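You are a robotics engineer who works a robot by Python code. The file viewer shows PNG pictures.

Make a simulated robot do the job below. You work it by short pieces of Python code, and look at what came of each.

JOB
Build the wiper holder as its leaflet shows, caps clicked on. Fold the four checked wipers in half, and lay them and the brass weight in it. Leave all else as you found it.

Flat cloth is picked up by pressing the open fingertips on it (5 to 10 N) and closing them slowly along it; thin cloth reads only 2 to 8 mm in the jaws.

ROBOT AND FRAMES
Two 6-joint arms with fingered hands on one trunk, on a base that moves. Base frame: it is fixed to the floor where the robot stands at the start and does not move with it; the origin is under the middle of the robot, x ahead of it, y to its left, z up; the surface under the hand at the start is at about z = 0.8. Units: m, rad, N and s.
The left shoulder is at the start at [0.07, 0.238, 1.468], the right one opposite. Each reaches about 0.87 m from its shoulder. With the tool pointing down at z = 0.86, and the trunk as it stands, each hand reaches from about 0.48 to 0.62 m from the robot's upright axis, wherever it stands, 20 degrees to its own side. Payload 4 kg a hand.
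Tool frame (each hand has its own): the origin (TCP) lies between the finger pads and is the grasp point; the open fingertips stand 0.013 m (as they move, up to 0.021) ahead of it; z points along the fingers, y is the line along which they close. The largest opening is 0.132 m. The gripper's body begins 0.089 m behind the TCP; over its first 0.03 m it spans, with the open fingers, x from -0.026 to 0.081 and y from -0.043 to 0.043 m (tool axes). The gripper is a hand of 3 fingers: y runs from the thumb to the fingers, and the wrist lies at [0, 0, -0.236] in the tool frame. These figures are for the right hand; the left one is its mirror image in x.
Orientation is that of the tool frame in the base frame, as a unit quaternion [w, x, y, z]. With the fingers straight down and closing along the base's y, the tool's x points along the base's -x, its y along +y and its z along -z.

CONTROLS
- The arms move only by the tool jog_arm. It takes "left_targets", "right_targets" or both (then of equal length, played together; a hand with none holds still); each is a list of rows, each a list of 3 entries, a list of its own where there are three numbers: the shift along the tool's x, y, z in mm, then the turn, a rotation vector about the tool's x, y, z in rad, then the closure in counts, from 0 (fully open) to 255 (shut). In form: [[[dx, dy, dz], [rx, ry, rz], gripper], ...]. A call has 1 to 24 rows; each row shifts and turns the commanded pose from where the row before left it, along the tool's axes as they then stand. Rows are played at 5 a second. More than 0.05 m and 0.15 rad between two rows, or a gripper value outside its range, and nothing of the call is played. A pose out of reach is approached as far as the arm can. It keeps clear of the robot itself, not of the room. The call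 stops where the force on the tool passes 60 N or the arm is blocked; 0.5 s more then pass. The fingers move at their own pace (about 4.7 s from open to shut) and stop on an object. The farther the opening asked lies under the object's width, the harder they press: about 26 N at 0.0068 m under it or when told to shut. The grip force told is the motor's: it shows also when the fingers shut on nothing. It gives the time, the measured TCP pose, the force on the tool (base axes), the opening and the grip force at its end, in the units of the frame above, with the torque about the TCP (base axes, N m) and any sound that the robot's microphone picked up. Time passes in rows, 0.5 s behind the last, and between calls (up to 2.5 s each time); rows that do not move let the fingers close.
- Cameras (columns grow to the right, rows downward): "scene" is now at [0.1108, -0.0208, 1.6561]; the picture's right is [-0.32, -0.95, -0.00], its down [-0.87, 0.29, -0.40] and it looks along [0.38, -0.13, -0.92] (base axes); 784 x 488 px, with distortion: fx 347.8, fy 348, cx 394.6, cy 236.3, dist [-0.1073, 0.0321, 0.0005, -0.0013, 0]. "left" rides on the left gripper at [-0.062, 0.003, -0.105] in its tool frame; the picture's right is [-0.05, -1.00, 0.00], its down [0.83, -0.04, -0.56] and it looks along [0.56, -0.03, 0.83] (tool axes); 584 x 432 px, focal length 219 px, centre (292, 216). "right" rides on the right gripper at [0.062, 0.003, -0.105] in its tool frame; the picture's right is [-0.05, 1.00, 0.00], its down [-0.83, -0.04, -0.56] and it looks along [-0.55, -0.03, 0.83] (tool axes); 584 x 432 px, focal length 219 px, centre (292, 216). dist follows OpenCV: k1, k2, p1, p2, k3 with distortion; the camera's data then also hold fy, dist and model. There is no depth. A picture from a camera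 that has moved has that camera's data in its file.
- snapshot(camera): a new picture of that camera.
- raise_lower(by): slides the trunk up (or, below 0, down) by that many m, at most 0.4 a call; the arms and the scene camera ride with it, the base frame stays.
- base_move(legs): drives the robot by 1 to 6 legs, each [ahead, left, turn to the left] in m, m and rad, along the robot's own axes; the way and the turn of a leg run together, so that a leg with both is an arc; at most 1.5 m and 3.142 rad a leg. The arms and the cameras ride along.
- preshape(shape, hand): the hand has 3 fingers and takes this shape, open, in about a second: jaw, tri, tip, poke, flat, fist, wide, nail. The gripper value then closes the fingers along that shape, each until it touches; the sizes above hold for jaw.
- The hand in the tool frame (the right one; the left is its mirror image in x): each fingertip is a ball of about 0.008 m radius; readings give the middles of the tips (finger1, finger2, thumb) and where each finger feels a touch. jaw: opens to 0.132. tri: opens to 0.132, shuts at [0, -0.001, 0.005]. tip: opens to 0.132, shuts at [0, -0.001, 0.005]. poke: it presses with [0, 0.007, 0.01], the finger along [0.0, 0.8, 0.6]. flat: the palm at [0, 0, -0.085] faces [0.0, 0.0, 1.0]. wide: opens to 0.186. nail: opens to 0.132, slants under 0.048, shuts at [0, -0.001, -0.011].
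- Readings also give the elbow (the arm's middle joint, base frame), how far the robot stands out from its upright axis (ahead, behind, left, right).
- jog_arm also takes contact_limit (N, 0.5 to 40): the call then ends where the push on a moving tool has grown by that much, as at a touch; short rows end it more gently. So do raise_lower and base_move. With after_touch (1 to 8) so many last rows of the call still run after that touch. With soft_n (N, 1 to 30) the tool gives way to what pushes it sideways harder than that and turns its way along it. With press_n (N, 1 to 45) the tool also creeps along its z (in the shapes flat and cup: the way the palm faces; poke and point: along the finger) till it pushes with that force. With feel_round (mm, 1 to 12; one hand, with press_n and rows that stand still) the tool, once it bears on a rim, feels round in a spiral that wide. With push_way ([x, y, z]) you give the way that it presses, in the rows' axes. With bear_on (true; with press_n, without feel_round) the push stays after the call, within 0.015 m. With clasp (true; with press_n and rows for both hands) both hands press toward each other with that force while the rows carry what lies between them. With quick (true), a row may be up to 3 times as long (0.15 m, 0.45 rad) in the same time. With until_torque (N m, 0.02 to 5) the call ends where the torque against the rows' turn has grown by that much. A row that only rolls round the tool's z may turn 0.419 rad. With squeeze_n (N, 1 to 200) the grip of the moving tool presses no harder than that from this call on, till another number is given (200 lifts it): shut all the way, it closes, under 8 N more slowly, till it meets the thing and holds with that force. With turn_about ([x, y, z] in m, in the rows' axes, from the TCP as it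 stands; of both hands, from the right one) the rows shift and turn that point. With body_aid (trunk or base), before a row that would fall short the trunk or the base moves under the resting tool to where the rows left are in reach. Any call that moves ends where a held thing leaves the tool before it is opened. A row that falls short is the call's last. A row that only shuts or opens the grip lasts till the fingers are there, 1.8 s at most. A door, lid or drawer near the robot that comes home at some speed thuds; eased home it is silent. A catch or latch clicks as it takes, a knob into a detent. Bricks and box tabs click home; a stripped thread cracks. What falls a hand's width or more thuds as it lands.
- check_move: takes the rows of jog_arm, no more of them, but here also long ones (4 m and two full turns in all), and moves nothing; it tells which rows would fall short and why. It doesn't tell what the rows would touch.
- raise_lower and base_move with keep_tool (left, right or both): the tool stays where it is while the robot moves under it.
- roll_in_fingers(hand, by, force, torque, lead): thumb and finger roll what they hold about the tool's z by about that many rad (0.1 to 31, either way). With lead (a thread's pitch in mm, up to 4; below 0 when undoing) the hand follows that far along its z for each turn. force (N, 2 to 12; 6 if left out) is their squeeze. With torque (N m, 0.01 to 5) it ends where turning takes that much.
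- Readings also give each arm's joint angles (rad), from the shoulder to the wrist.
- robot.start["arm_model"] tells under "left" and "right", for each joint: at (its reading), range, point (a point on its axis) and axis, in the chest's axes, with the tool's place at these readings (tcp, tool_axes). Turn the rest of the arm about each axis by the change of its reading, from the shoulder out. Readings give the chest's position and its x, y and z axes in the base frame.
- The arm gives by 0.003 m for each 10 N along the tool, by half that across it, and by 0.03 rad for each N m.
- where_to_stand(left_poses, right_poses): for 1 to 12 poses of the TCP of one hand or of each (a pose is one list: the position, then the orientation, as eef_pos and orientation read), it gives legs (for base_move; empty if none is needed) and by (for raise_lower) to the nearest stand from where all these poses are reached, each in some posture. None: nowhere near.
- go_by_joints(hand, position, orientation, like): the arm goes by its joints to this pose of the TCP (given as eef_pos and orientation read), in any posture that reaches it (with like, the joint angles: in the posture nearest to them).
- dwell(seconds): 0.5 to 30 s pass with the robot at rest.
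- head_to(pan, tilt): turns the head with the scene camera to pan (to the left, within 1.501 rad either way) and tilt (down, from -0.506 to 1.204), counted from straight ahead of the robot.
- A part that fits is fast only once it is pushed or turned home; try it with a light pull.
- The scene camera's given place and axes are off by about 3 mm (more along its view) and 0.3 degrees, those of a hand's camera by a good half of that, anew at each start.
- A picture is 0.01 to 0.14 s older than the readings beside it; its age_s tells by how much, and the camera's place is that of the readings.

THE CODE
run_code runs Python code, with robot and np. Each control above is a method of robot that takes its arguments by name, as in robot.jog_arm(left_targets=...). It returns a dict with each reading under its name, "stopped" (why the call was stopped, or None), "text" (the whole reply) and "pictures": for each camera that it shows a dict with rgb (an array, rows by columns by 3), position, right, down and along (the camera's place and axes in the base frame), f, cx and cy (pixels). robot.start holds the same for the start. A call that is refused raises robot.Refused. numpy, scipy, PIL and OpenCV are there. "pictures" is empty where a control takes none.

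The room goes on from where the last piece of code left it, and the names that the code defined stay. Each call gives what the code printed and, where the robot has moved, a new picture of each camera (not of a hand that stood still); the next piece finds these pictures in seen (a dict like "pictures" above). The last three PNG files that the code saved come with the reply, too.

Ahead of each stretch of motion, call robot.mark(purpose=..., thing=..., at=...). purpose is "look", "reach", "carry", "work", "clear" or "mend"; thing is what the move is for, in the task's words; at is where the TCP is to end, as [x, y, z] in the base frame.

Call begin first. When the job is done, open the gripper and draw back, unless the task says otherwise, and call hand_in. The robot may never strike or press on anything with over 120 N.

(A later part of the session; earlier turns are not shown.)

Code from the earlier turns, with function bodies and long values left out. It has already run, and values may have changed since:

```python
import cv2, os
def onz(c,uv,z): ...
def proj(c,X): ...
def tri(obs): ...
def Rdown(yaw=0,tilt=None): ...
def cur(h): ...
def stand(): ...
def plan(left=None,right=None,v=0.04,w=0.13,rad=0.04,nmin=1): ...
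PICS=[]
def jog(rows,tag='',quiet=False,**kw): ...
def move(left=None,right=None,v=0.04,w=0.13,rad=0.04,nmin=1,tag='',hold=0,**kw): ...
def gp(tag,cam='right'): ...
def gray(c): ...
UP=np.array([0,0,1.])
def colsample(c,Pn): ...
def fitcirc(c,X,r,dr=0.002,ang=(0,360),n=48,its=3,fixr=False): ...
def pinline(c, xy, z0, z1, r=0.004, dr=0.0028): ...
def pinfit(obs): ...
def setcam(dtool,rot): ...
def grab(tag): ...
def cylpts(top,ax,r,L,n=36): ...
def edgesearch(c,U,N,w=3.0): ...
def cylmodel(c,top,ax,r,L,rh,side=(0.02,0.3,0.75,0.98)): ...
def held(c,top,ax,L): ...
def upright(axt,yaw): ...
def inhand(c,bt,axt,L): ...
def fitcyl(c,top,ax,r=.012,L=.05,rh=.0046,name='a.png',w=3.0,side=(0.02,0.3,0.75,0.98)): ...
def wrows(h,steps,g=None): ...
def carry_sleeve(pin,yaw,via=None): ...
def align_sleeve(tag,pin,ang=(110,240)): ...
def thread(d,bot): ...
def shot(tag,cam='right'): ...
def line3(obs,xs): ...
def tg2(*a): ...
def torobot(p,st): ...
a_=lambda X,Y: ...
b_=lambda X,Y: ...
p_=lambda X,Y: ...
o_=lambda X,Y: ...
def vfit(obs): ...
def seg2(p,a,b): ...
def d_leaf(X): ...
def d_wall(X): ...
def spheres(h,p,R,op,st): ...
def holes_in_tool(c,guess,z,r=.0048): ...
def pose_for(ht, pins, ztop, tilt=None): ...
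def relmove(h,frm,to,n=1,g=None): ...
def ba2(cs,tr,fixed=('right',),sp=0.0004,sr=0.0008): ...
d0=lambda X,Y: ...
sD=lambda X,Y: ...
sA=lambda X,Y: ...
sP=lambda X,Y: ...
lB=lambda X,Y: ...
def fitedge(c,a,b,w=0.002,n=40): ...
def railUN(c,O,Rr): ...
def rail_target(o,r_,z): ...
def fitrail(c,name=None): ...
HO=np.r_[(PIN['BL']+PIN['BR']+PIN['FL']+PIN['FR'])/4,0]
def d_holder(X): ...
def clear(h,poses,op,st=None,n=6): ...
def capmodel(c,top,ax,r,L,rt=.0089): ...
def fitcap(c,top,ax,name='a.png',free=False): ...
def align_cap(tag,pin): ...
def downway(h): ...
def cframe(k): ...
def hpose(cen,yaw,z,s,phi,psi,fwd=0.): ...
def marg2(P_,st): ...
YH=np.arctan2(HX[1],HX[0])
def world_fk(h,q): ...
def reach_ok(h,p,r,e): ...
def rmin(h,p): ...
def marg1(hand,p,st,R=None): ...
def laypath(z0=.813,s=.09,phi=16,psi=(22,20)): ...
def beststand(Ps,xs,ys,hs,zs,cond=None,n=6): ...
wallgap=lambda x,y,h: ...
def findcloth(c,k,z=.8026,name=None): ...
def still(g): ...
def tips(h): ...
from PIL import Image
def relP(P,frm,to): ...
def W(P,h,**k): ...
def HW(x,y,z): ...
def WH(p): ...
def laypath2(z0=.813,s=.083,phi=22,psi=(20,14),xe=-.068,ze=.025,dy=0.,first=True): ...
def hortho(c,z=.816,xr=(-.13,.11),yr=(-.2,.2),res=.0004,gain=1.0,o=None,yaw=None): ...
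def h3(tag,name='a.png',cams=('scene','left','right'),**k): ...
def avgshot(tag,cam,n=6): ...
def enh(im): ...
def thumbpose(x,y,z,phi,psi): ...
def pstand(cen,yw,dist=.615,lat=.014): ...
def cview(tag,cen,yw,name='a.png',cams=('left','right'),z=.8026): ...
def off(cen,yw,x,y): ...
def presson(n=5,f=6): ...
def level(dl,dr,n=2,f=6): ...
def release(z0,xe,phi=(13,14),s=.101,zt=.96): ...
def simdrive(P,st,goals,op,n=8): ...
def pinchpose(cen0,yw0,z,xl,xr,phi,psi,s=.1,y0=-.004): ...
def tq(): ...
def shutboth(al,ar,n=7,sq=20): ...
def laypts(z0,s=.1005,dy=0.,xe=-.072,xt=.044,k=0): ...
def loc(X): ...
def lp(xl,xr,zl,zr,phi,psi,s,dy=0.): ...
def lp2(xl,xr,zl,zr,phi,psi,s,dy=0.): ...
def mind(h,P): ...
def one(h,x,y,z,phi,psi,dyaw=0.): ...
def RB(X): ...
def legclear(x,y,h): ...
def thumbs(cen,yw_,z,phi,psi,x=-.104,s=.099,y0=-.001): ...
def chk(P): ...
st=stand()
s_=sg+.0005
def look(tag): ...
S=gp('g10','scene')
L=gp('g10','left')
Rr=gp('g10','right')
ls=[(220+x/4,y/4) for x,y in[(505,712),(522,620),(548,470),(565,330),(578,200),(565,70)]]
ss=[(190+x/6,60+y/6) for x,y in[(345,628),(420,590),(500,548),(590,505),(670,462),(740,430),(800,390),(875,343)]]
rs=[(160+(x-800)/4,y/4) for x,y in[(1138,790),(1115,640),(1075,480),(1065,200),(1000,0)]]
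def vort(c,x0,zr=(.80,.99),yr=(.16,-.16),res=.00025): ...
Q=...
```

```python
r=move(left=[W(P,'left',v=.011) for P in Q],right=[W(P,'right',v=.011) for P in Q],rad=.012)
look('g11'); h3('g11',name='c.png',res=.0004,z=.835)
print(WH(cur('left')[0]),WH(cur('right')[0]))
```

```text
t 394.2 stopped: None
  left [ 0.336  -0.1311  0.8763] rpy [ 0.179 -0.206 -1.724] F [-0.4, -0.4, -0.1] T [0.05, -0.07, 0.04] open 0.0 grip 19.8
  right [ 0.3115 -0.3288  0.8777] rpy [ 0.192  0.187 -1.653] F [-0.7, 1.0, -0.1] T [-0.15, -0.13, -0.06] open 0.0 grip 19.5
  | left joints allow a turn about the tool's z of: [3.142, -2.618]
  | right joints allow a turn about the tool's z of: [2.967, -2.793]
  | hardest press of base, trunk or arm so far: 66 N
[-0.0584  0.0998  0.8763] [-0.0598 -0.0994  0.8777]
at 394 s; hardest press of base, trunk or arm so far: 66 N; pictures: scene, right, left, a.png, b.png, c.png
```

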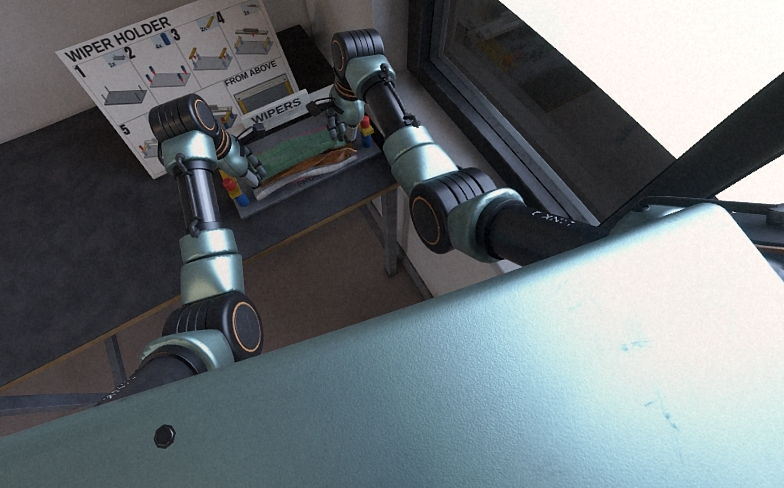

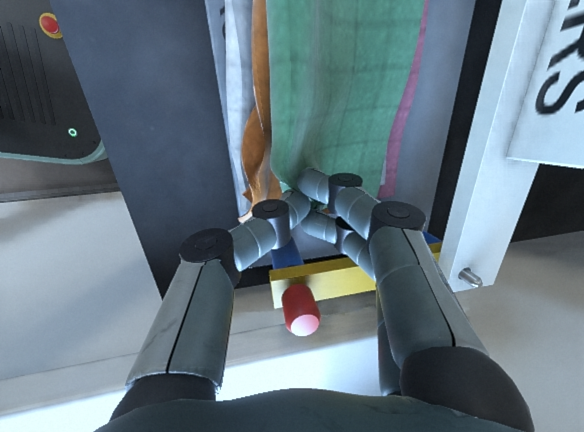

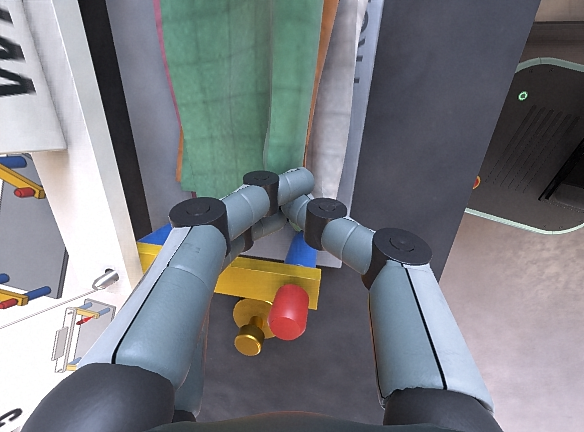

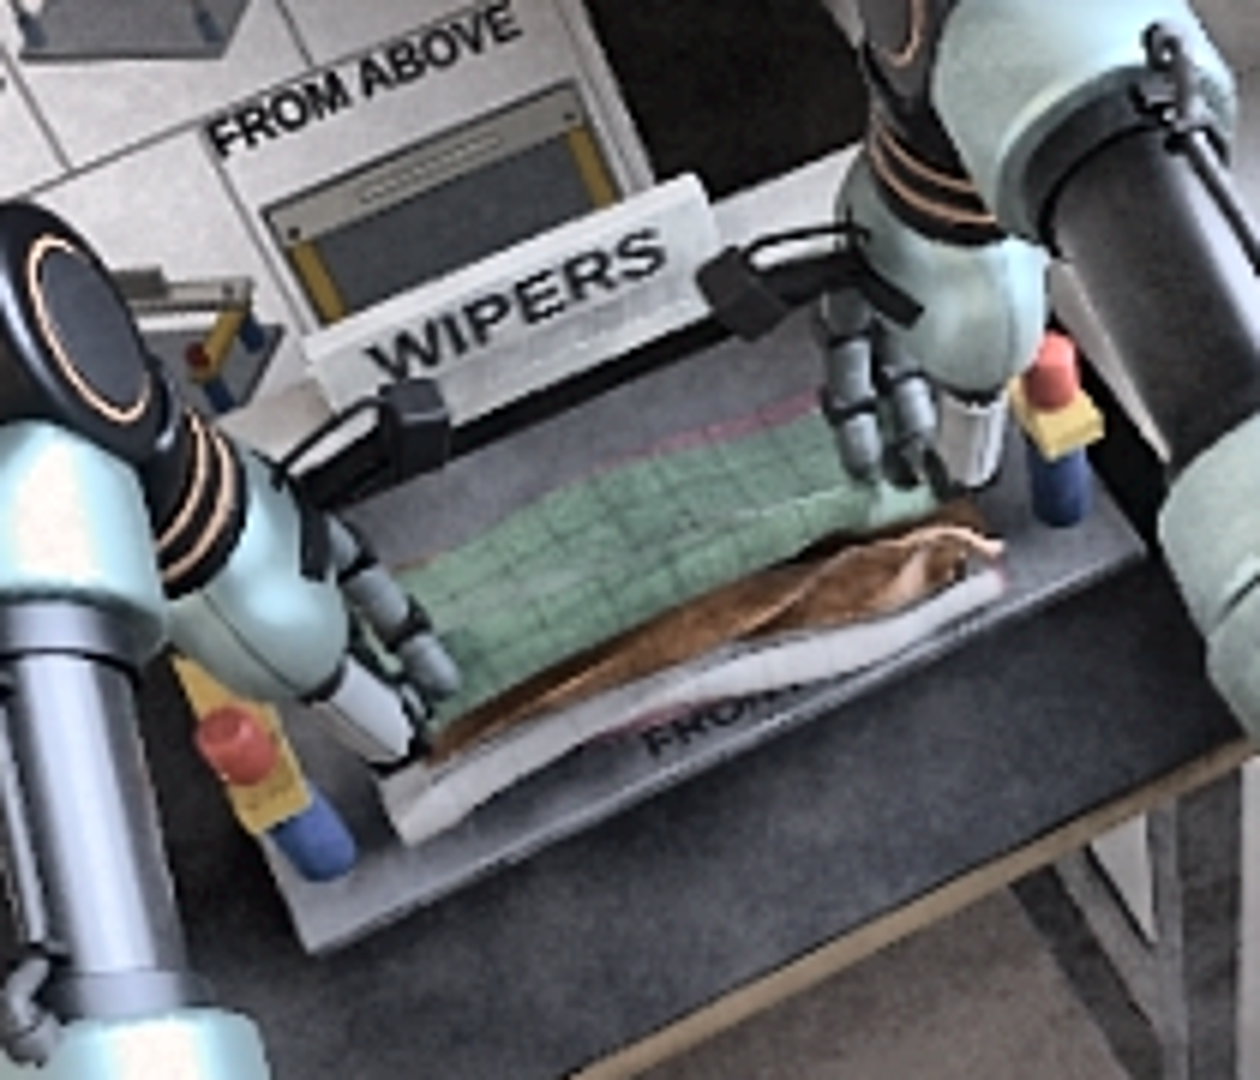

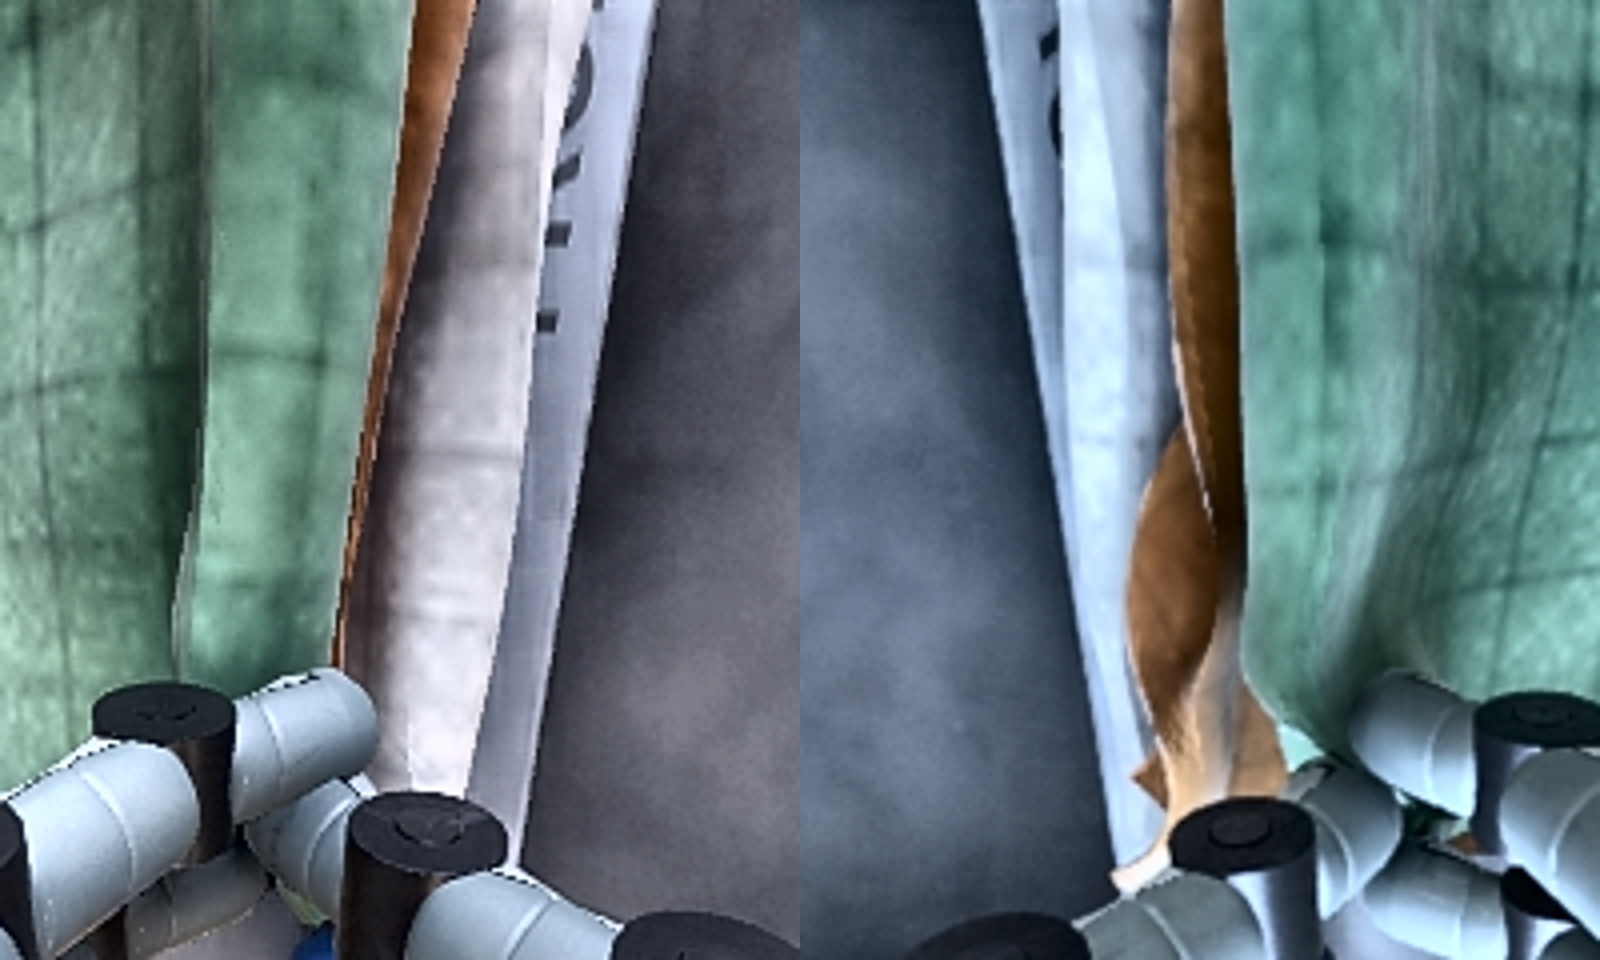

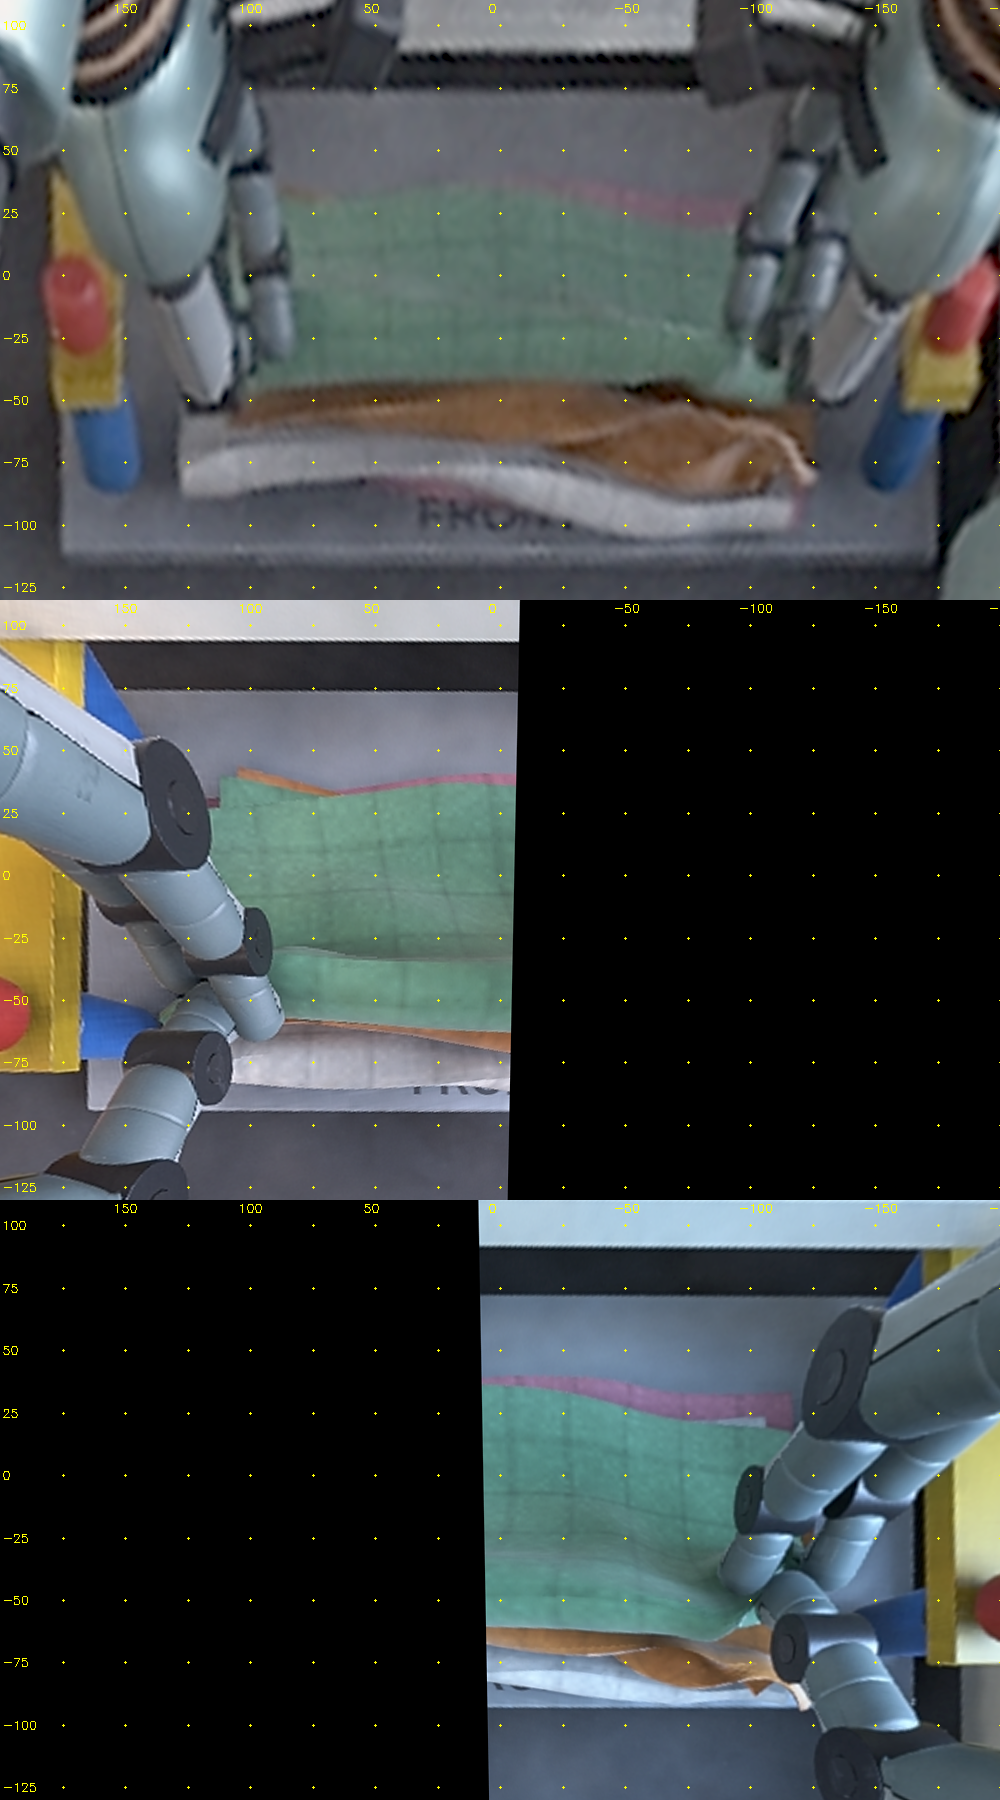

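```python
st=stand()
wt=np.array([0.339,0.024])
print(WH(np.r_[wt,.83]))
for yawd in(-40,-20,-7,10,30):
    out=[]
    for p in [np.r_[wt,.832],np.r_[wt,.96],HW(-.015,0.12,.96),HW(-.015,0,.96),HW(-.015,0,.875)]:
        R=Rdown(np.radians(yawd)-np.pi/2)
        out.append(round(float(marg1('left',p,st,R)),3))
    print(yawd,out)
L=gp('g11','left')
Image.fromarray(enh(L['rgb'][280:370,215:305])).resize((900,900),Image.BICUBIC).save('a.png')
L=gp('g10','left')
Image.fromarray(enh(L['rgb'][235:325,300:390])).resize((900,900),Image.BICUBIC).save('b.png')
S=gp('g6','scene')
Image.fromarray(enh(S['rgb'][125:170,523:568])).resize((900,900),Image.BICUBIC).save('c.png')
```

```text
[-0.0734  0.2542  0.83  ]
-40 [0.294, -0.051, 0.165, 0.013, -0.049]
-20 [0.294, -0.051, 0.165, 0.013, -0.049]
-7 [0.294, -0.051, 0.165, 0.013, -0.049]
10 [0.294, -0.051, 0.165, 0.013, -0.049]
30 [0.294, -0.051, 0.165, 0.013, -0.049]
at 394 s; hardest press of base, trunk or arm so far: 66 N; pictures: a.png, b.png, c.png
```

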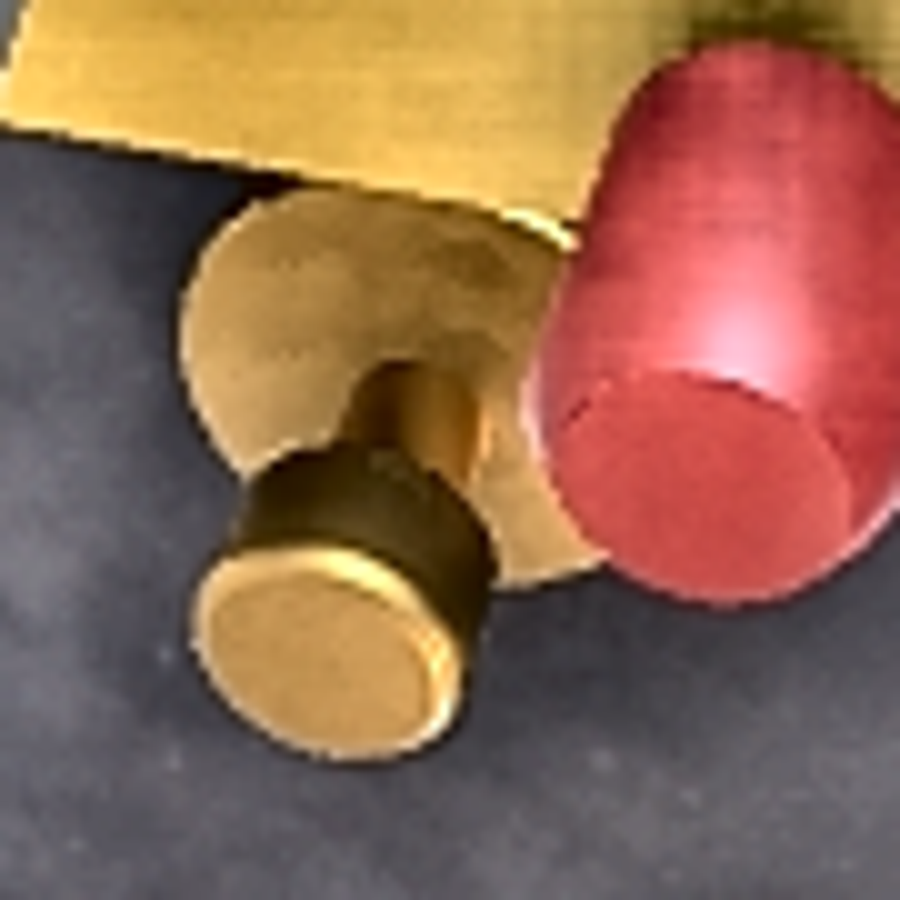

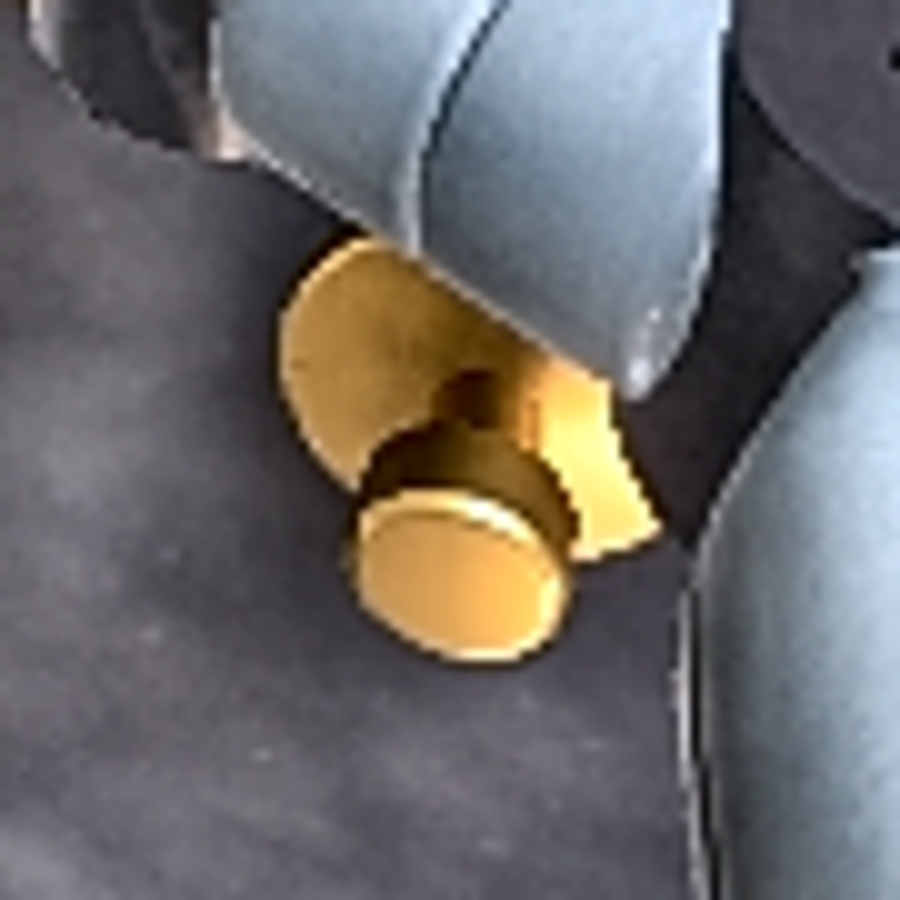

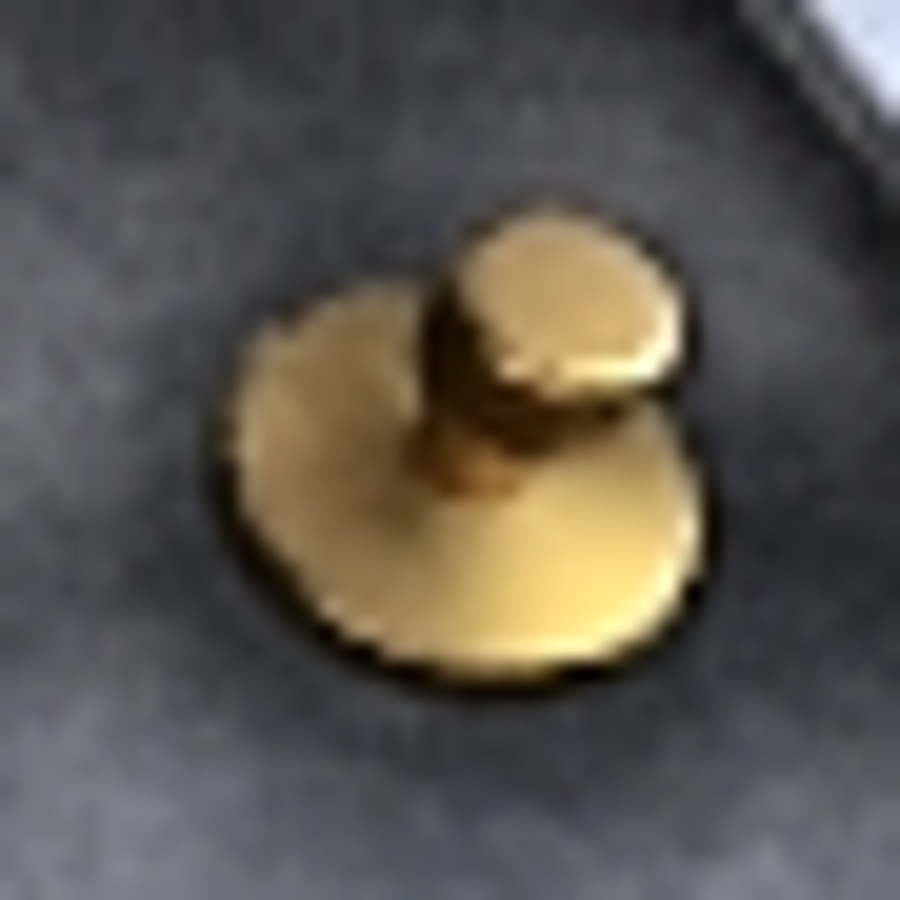

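```python
L1_=gp('g11','left');L0_=gp('g10','left');S6=gp('g6','scene')
f=lambda x,y:(x-.5,y-.5)
obs=[(L1_,f(247.8,345.3)),(L0_,f(346.2,292.5)),(S6,f(551.25,139.85))]
print(tri(obs),tri(obs[:2]))
KT=tri(obs[:2])[0]
def ring(c,cen,r,z): 
    t=np.linspace(0,2*np.pi,60); return proj(c,np.c_[cen[0]+r*np.cos(t),cen[1]+r*np.sin(t),np.full(60,z)])
from PIL import ImageDraw
def draww(rings,cen):
    ims=[]
    for c,(x0,y0,n) in((L1_,(215,280,90)),(L0_,(300,235,90)),(S6,(523,125,45))):
        im=Image.fromarray(enh(c['rgb'][y0:y0+n,x0:x0+n])).resize((600,600),Image.BICUBIC); d=ImageDraw.Draw(im)
        for r_,z in rings:
            for u,v in ring(c,cen,r_,z): 
                X=(u+.5-x0)*600/n;Y=(v+.5-y0)*600/n; d.ellipse([X-1,Y-1,X+1,Y+1],fill=(0,255,255))
        ims.append(np.array(im))
    Image.fromarray(np.hstack(ims)).save('a.png')
draww([(.015,KT[2]),(.015,KT[2]-.014),(.03,.8115),(.007,.8115)],KT)
```

```text
(array([0.396 , 0.0228, 0.8454]), [array([ 0.6, -0.5]), array([-0.2,  0.3]), array([-0. , -0.1])]) (array([0.3957, 0.0206, 0.8473]), [array([-0. , -0.4]), array([0. , 0.3])])
at 394 s; hardest press of base, trunk or arm so far: 66 N; pictures: a.png
```

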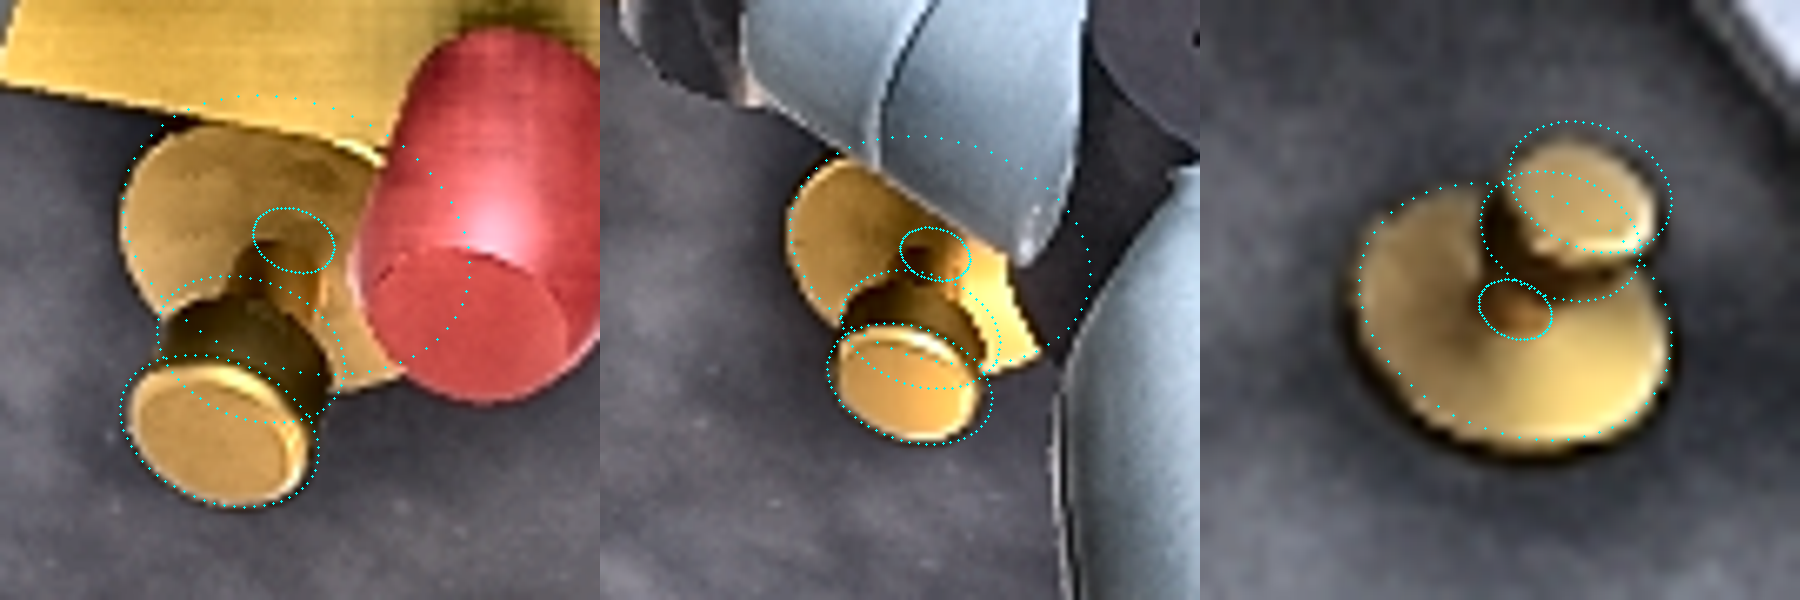

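```python
S0=robot.start['pictures']['scene']
print(S0.keys())
try:
    print(proj(S0,[0.396,0.0225,0.8455]),proj(S0,[0.339,0.024,0.84]))
    im=Image.fromarray(np.array(S0['rgb'])).resize((1568,976),Image.BICUBIC); d=ImageDraw.Draw(im)
    for X,col in(([0.396,0.0225,0.8455],'cyan'),([0.339,0.024,0.84],'red')):
        u,v=proj(S0,X); d.ellipse([2*u-3,2*v-3,2*u+5,2*v+5],outline=col)
    im.save('a.png')
except Exception as e: print(e)
```

```text
dict_keys(['position', 'right', 'down', 'along', 'f', 'cx', 'cy', 'fy', 'dist', 'model', 'age_s', 'rgb', 'cam', 'tag', 't'])
[340.1803 273.9912] [346.2066 296.4808]
at 394 s; hardest press of base, trunk or arm so far: 66 N; pictures: a.png
```

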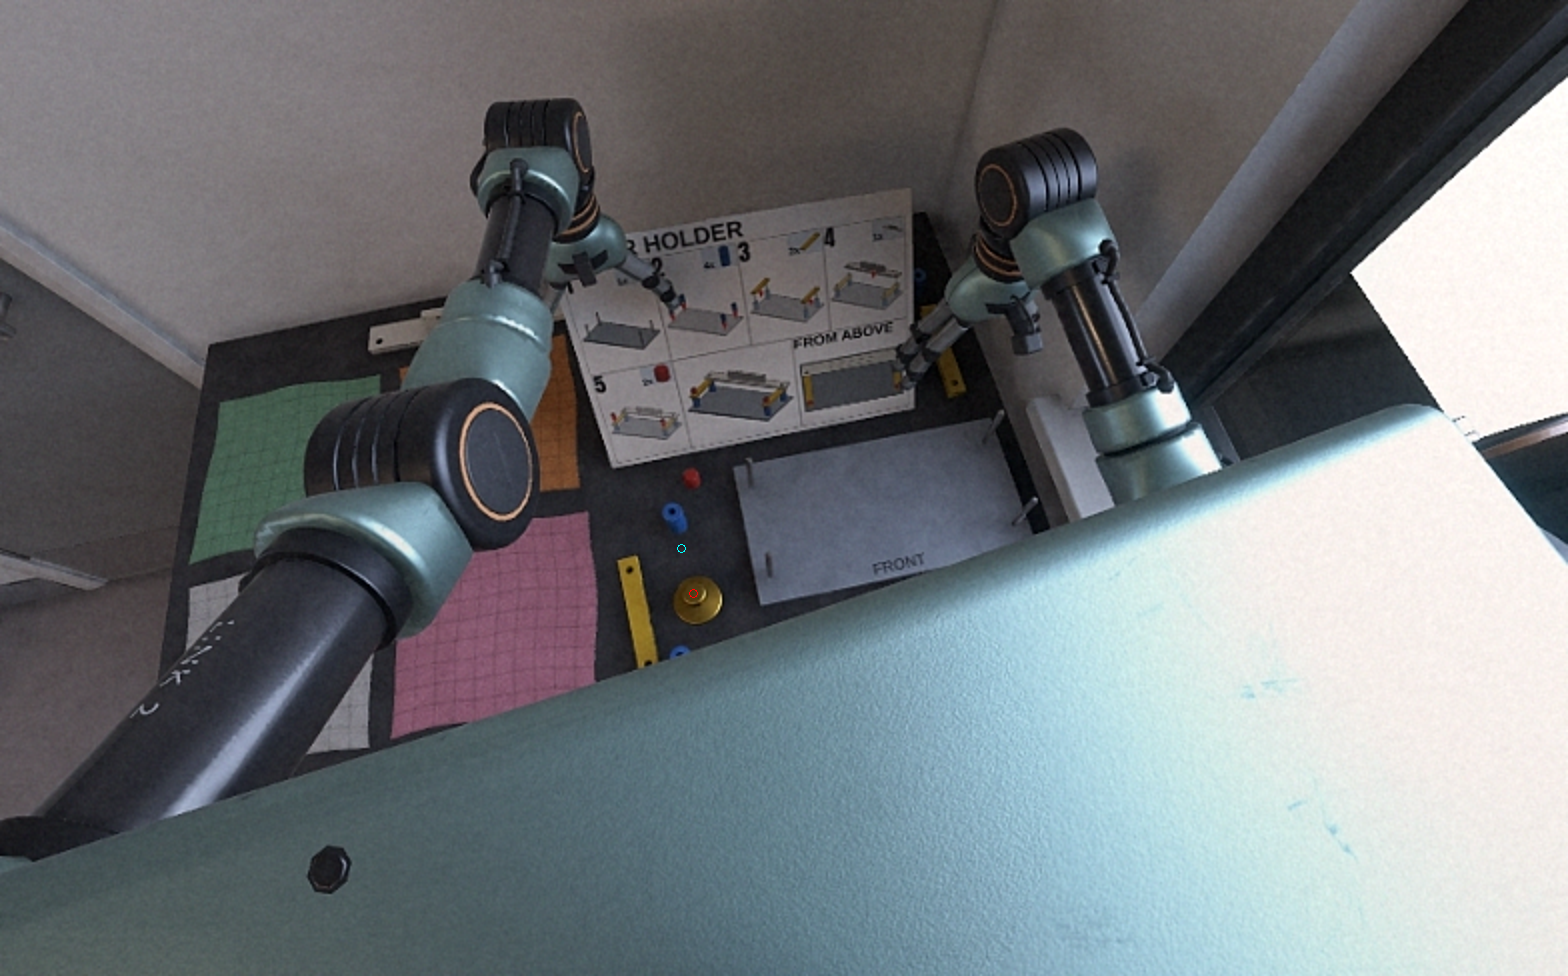

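```python
def brass(c,X):
    uv=proj(c,[X[0],X[1],.813]); Xc=(np.array([X[0],X[1],.813])-np.array(c['position']))@np.array(c['along'])
    u,v=int(round(uv[0])),int(round(uv[1])); H,Wd=c['rgb'].shape[:2]
    if Xc<0.02 or not(6<u<Wd-6 and 6<v<H-6): return None
    p=np.array(c['rgb'][v-5:v+6,u-5:u+6]).astype(float)
    return round(float(((p[...,0]>1.7*p[...,2])&(p[...,1]>1.4*p[...,2])&(p[...,0]>50)).mean()),1)
prev=None
for i,c in enumerate(PICS):
    if c['cam']!='scene': continue
    a,b=brass(c,(.339,.024)),brass(c,(.396,.0225))
    s='old' if (a or 0)>.5 and (b or 0)<.3 else 'new' if (b or 0)>.5 and (a or 0)<.3 else '?'
    if s!='?':
        if s!=prev: print(i,c['tag'],c['t'],s,a,b,'last of prev:',lastc if prev else None)
        prev=s; lastc=(i,c['tag'],c['t'])
```

```text
0 start 0 old 0.9 0.0 last of prev: None
Traceback (most recent call last):
  File "code225", line 14, in <module>
    prev=s; lastc=(i,c['tag'],c['t'])
                              ~^^^^^
KeyError: 't'
at 394 s; hardest press of base, trunk or arm so far: 66 N; pictures: none, as the robot has not moved
```

```python
prev=None
for i,c in enumerate(PICS):
    if c['cam']!='scene': continue
    a,b=brass(c,(.339,.024)),brass(c,(.396,.0225))
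    s='old' if (a or 0)>.5 and (b or 0)<.3 else 'new' if (b or 0)>.5 and (a or 0)<.3 else '?'
    if s!='?':
        if s!=prev: print(i,c['tag'],c.get('t'),s,a,b,'last of prev:',lastc if prev else None)
        prev=s; lastc=(i,c['tag'],c.get('t'))
```

```text
0 start 0 old 0.9 0.0 last of prev: None
30 A8 29.7 new 0.0 0.9 last of prev: (18, 'A4', 19.7)
at 394 s; hardest press of base, trunk or arm so far: 66 N; pictures: none, as the robot has not moved
```

```python
sel=[c for c in PICS[16:34]]
for i,c in enumerate(sel): print(16+i,c['cam'],c['tag'],c.get('t'),np.round(c['tcp'][0],3) if 'tcp' in c else '',brass(c,(.339,.024)),brass(c,(.396,.0225)))
ims=[np.array(Image.fromarray(np.array(c['rgb'])).resize((520,360))) for c in sel if c['cam']!='left'][:12]
while len(ims)%3: ims.append(np.zeros_like(ims[0]))
Image.fromarray(np.vstack([np.hstack(ims[i:i+3]) for i in range(0,len(ims),3)])).save('a.png')
```

```text
16 right A3 14.0 [ 0.459 -0.089  0.94 ] None 0.0
17 left A3 14.0 [0.245 0.598 0.963] None None
18 scene A4 19.7  1.0 0.0
19 right A4 19.7 [ 0.459 -0.088  0.844] None 0.0
20 left A4 19.7 [0.245 0.598 0.963] None None
21 scene A5 23.9  0.0 0.4
22 right A5 23.9 [0.275 0.056 0.878] 0.0 1.0
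23 left A5 23.9 [0.245 0.598 0.963] None None
24 scene A6 25.2  0.0 0.1
25 right A6 25.2 [0.271 0.055 0.832] 0.0 1.0
26 left A6 25.2 [0.245 0.598 0.963] None None
27 scene A7 26.7  0.0 0.1
28 right A7 26.7 [0.27  0.055 0.833] 0.0 1.0
29 left A7 26.7 [0.245 0.598 0.963] None None
30 scene A8 29.7  0.0 0.9
31 right A8 29.7 [ 0.339 -0.072  0.936] 0.0 1.0
32 left A8 29.7 [0.245 0.598 0.963] None None
33 scene A9 34.8  0.0 0.9
at 394 s; hardest press of base, trunk or arm so far: 66 N; pictures: a.png
```

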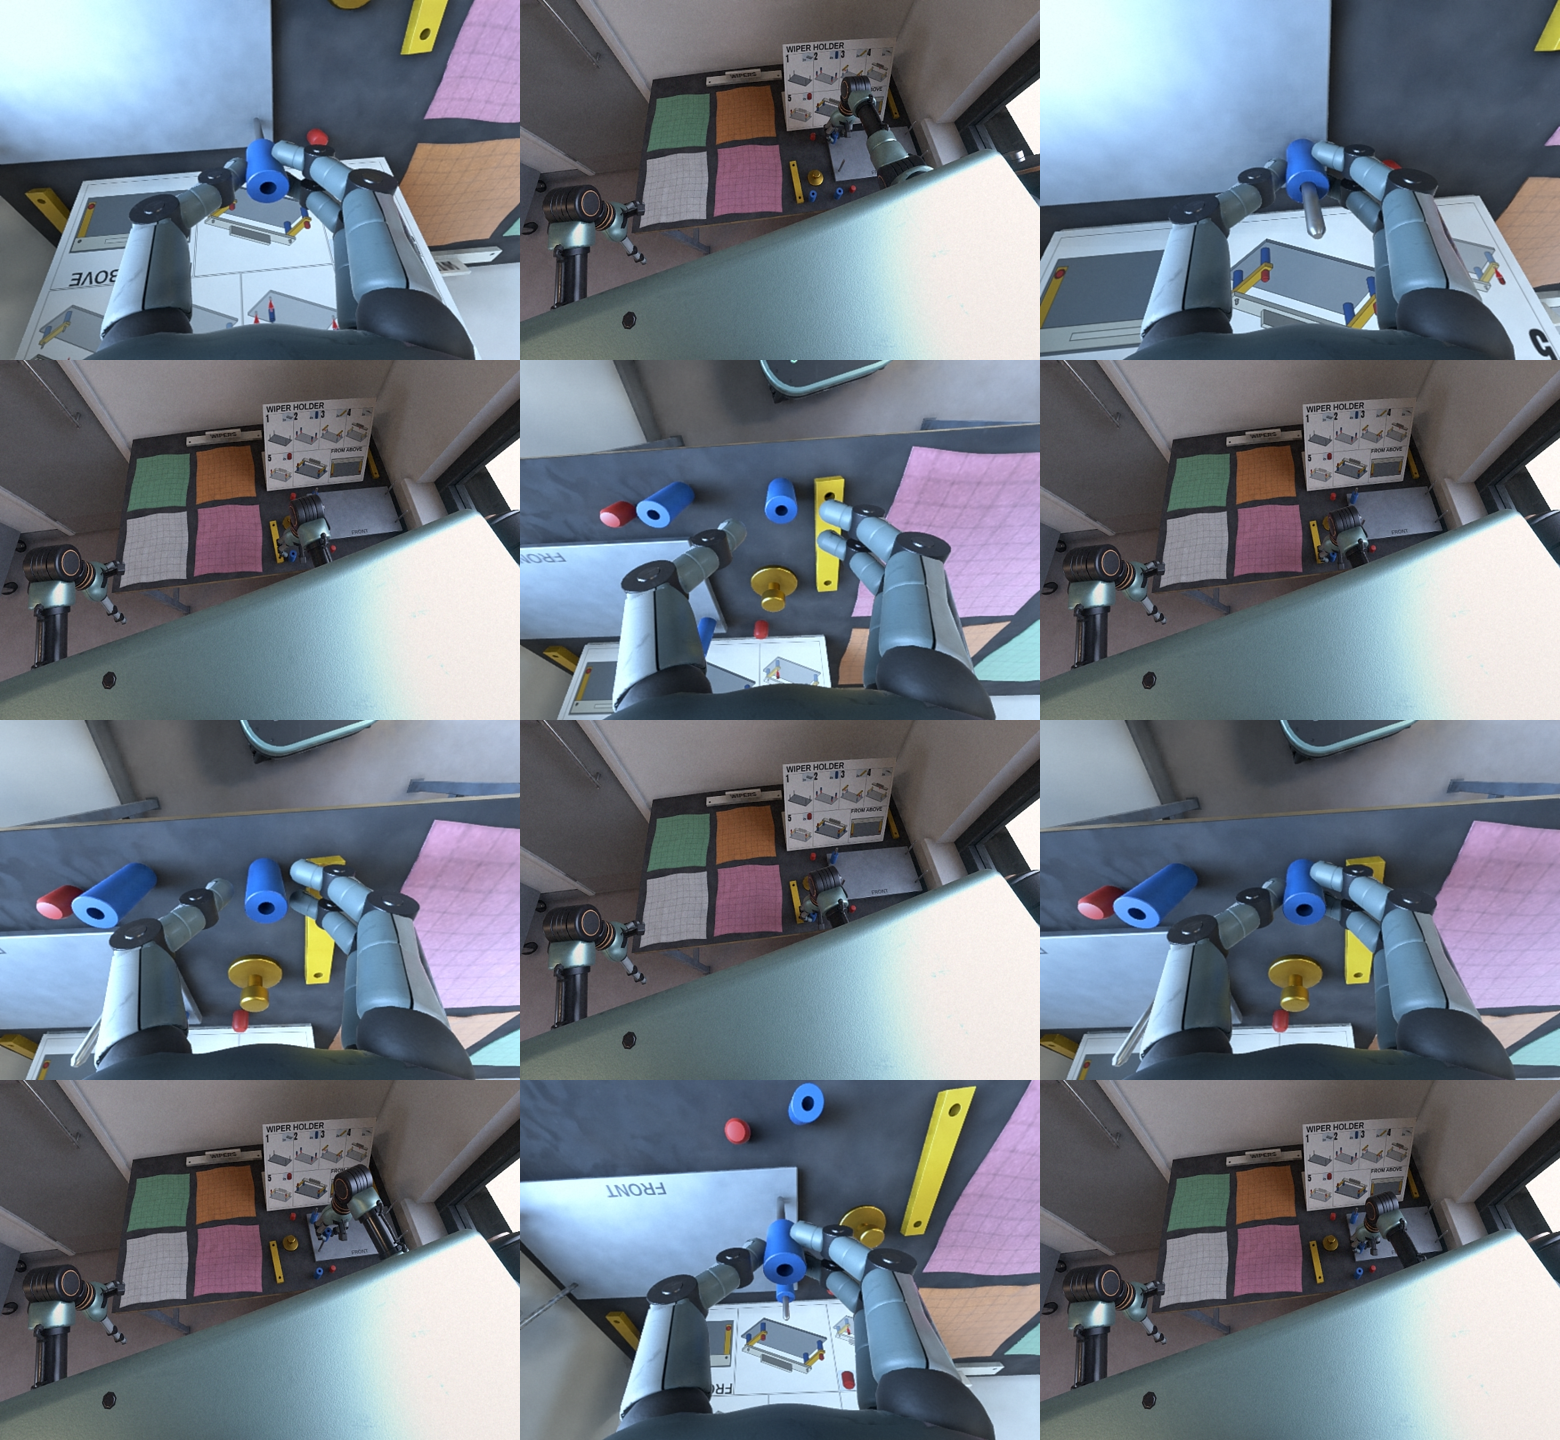

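```python
st=stand()
PU1=hpose(HO,YH,0.905,s_,(12,12),10,-.056); PU2=hpose(HO,YH,.955,s_+.005,(11,13),9,-.04)
print(marg2(PU1,st),marg2(PU2,st))
robot.mark(purpose='clear',thing='green checked wiper',at=[float(x) for x in HW(-0.04,0,0.955)])
rows,_=plan(left=[W(PU1,'left',g=170,v=.011),W(PU2,'left',v=.03)],right=[W(PU1,'right',g=170,v=.011),W(PU2,'right',v=.03)],rad=.015)
r=jog({h:[still(170)]+x for h,x in rows.items()})
look('g12'); h3('g12',name='b.png',res=.0004,z=.835)
```

```text
[0.066, 0.046] [0.116, 0.092]
t 397.1 stopped: None
  left [ 0.3543 -0.1288  0.9552] rpy [ 0.164 -0.197 -1.718] F [-0.4, -0.1, 0.0] T [0.01, -0.06, 0.03] open 0.0437 grip 0.1
  right [ 0.3306 -0.3357  0.9555] rpy [ 0.164  0.219 -1.651] F [-0.7, 1.0, -0.4] T [-0.15, -0.14, -0.06] open 0.0452 grip 0.1
  | left joints allow a turn about the tool's z of: [3.142, -2.618]
  | right joints allow a turn about the tool's z of: [2.967, -2.967]
  | hardest press of base, trunk or arm so far: 66 N
at 397 s; hardest press of base, trunk or arm so far: 66 N; pictures: scene, right, left, a.png, b.png
```

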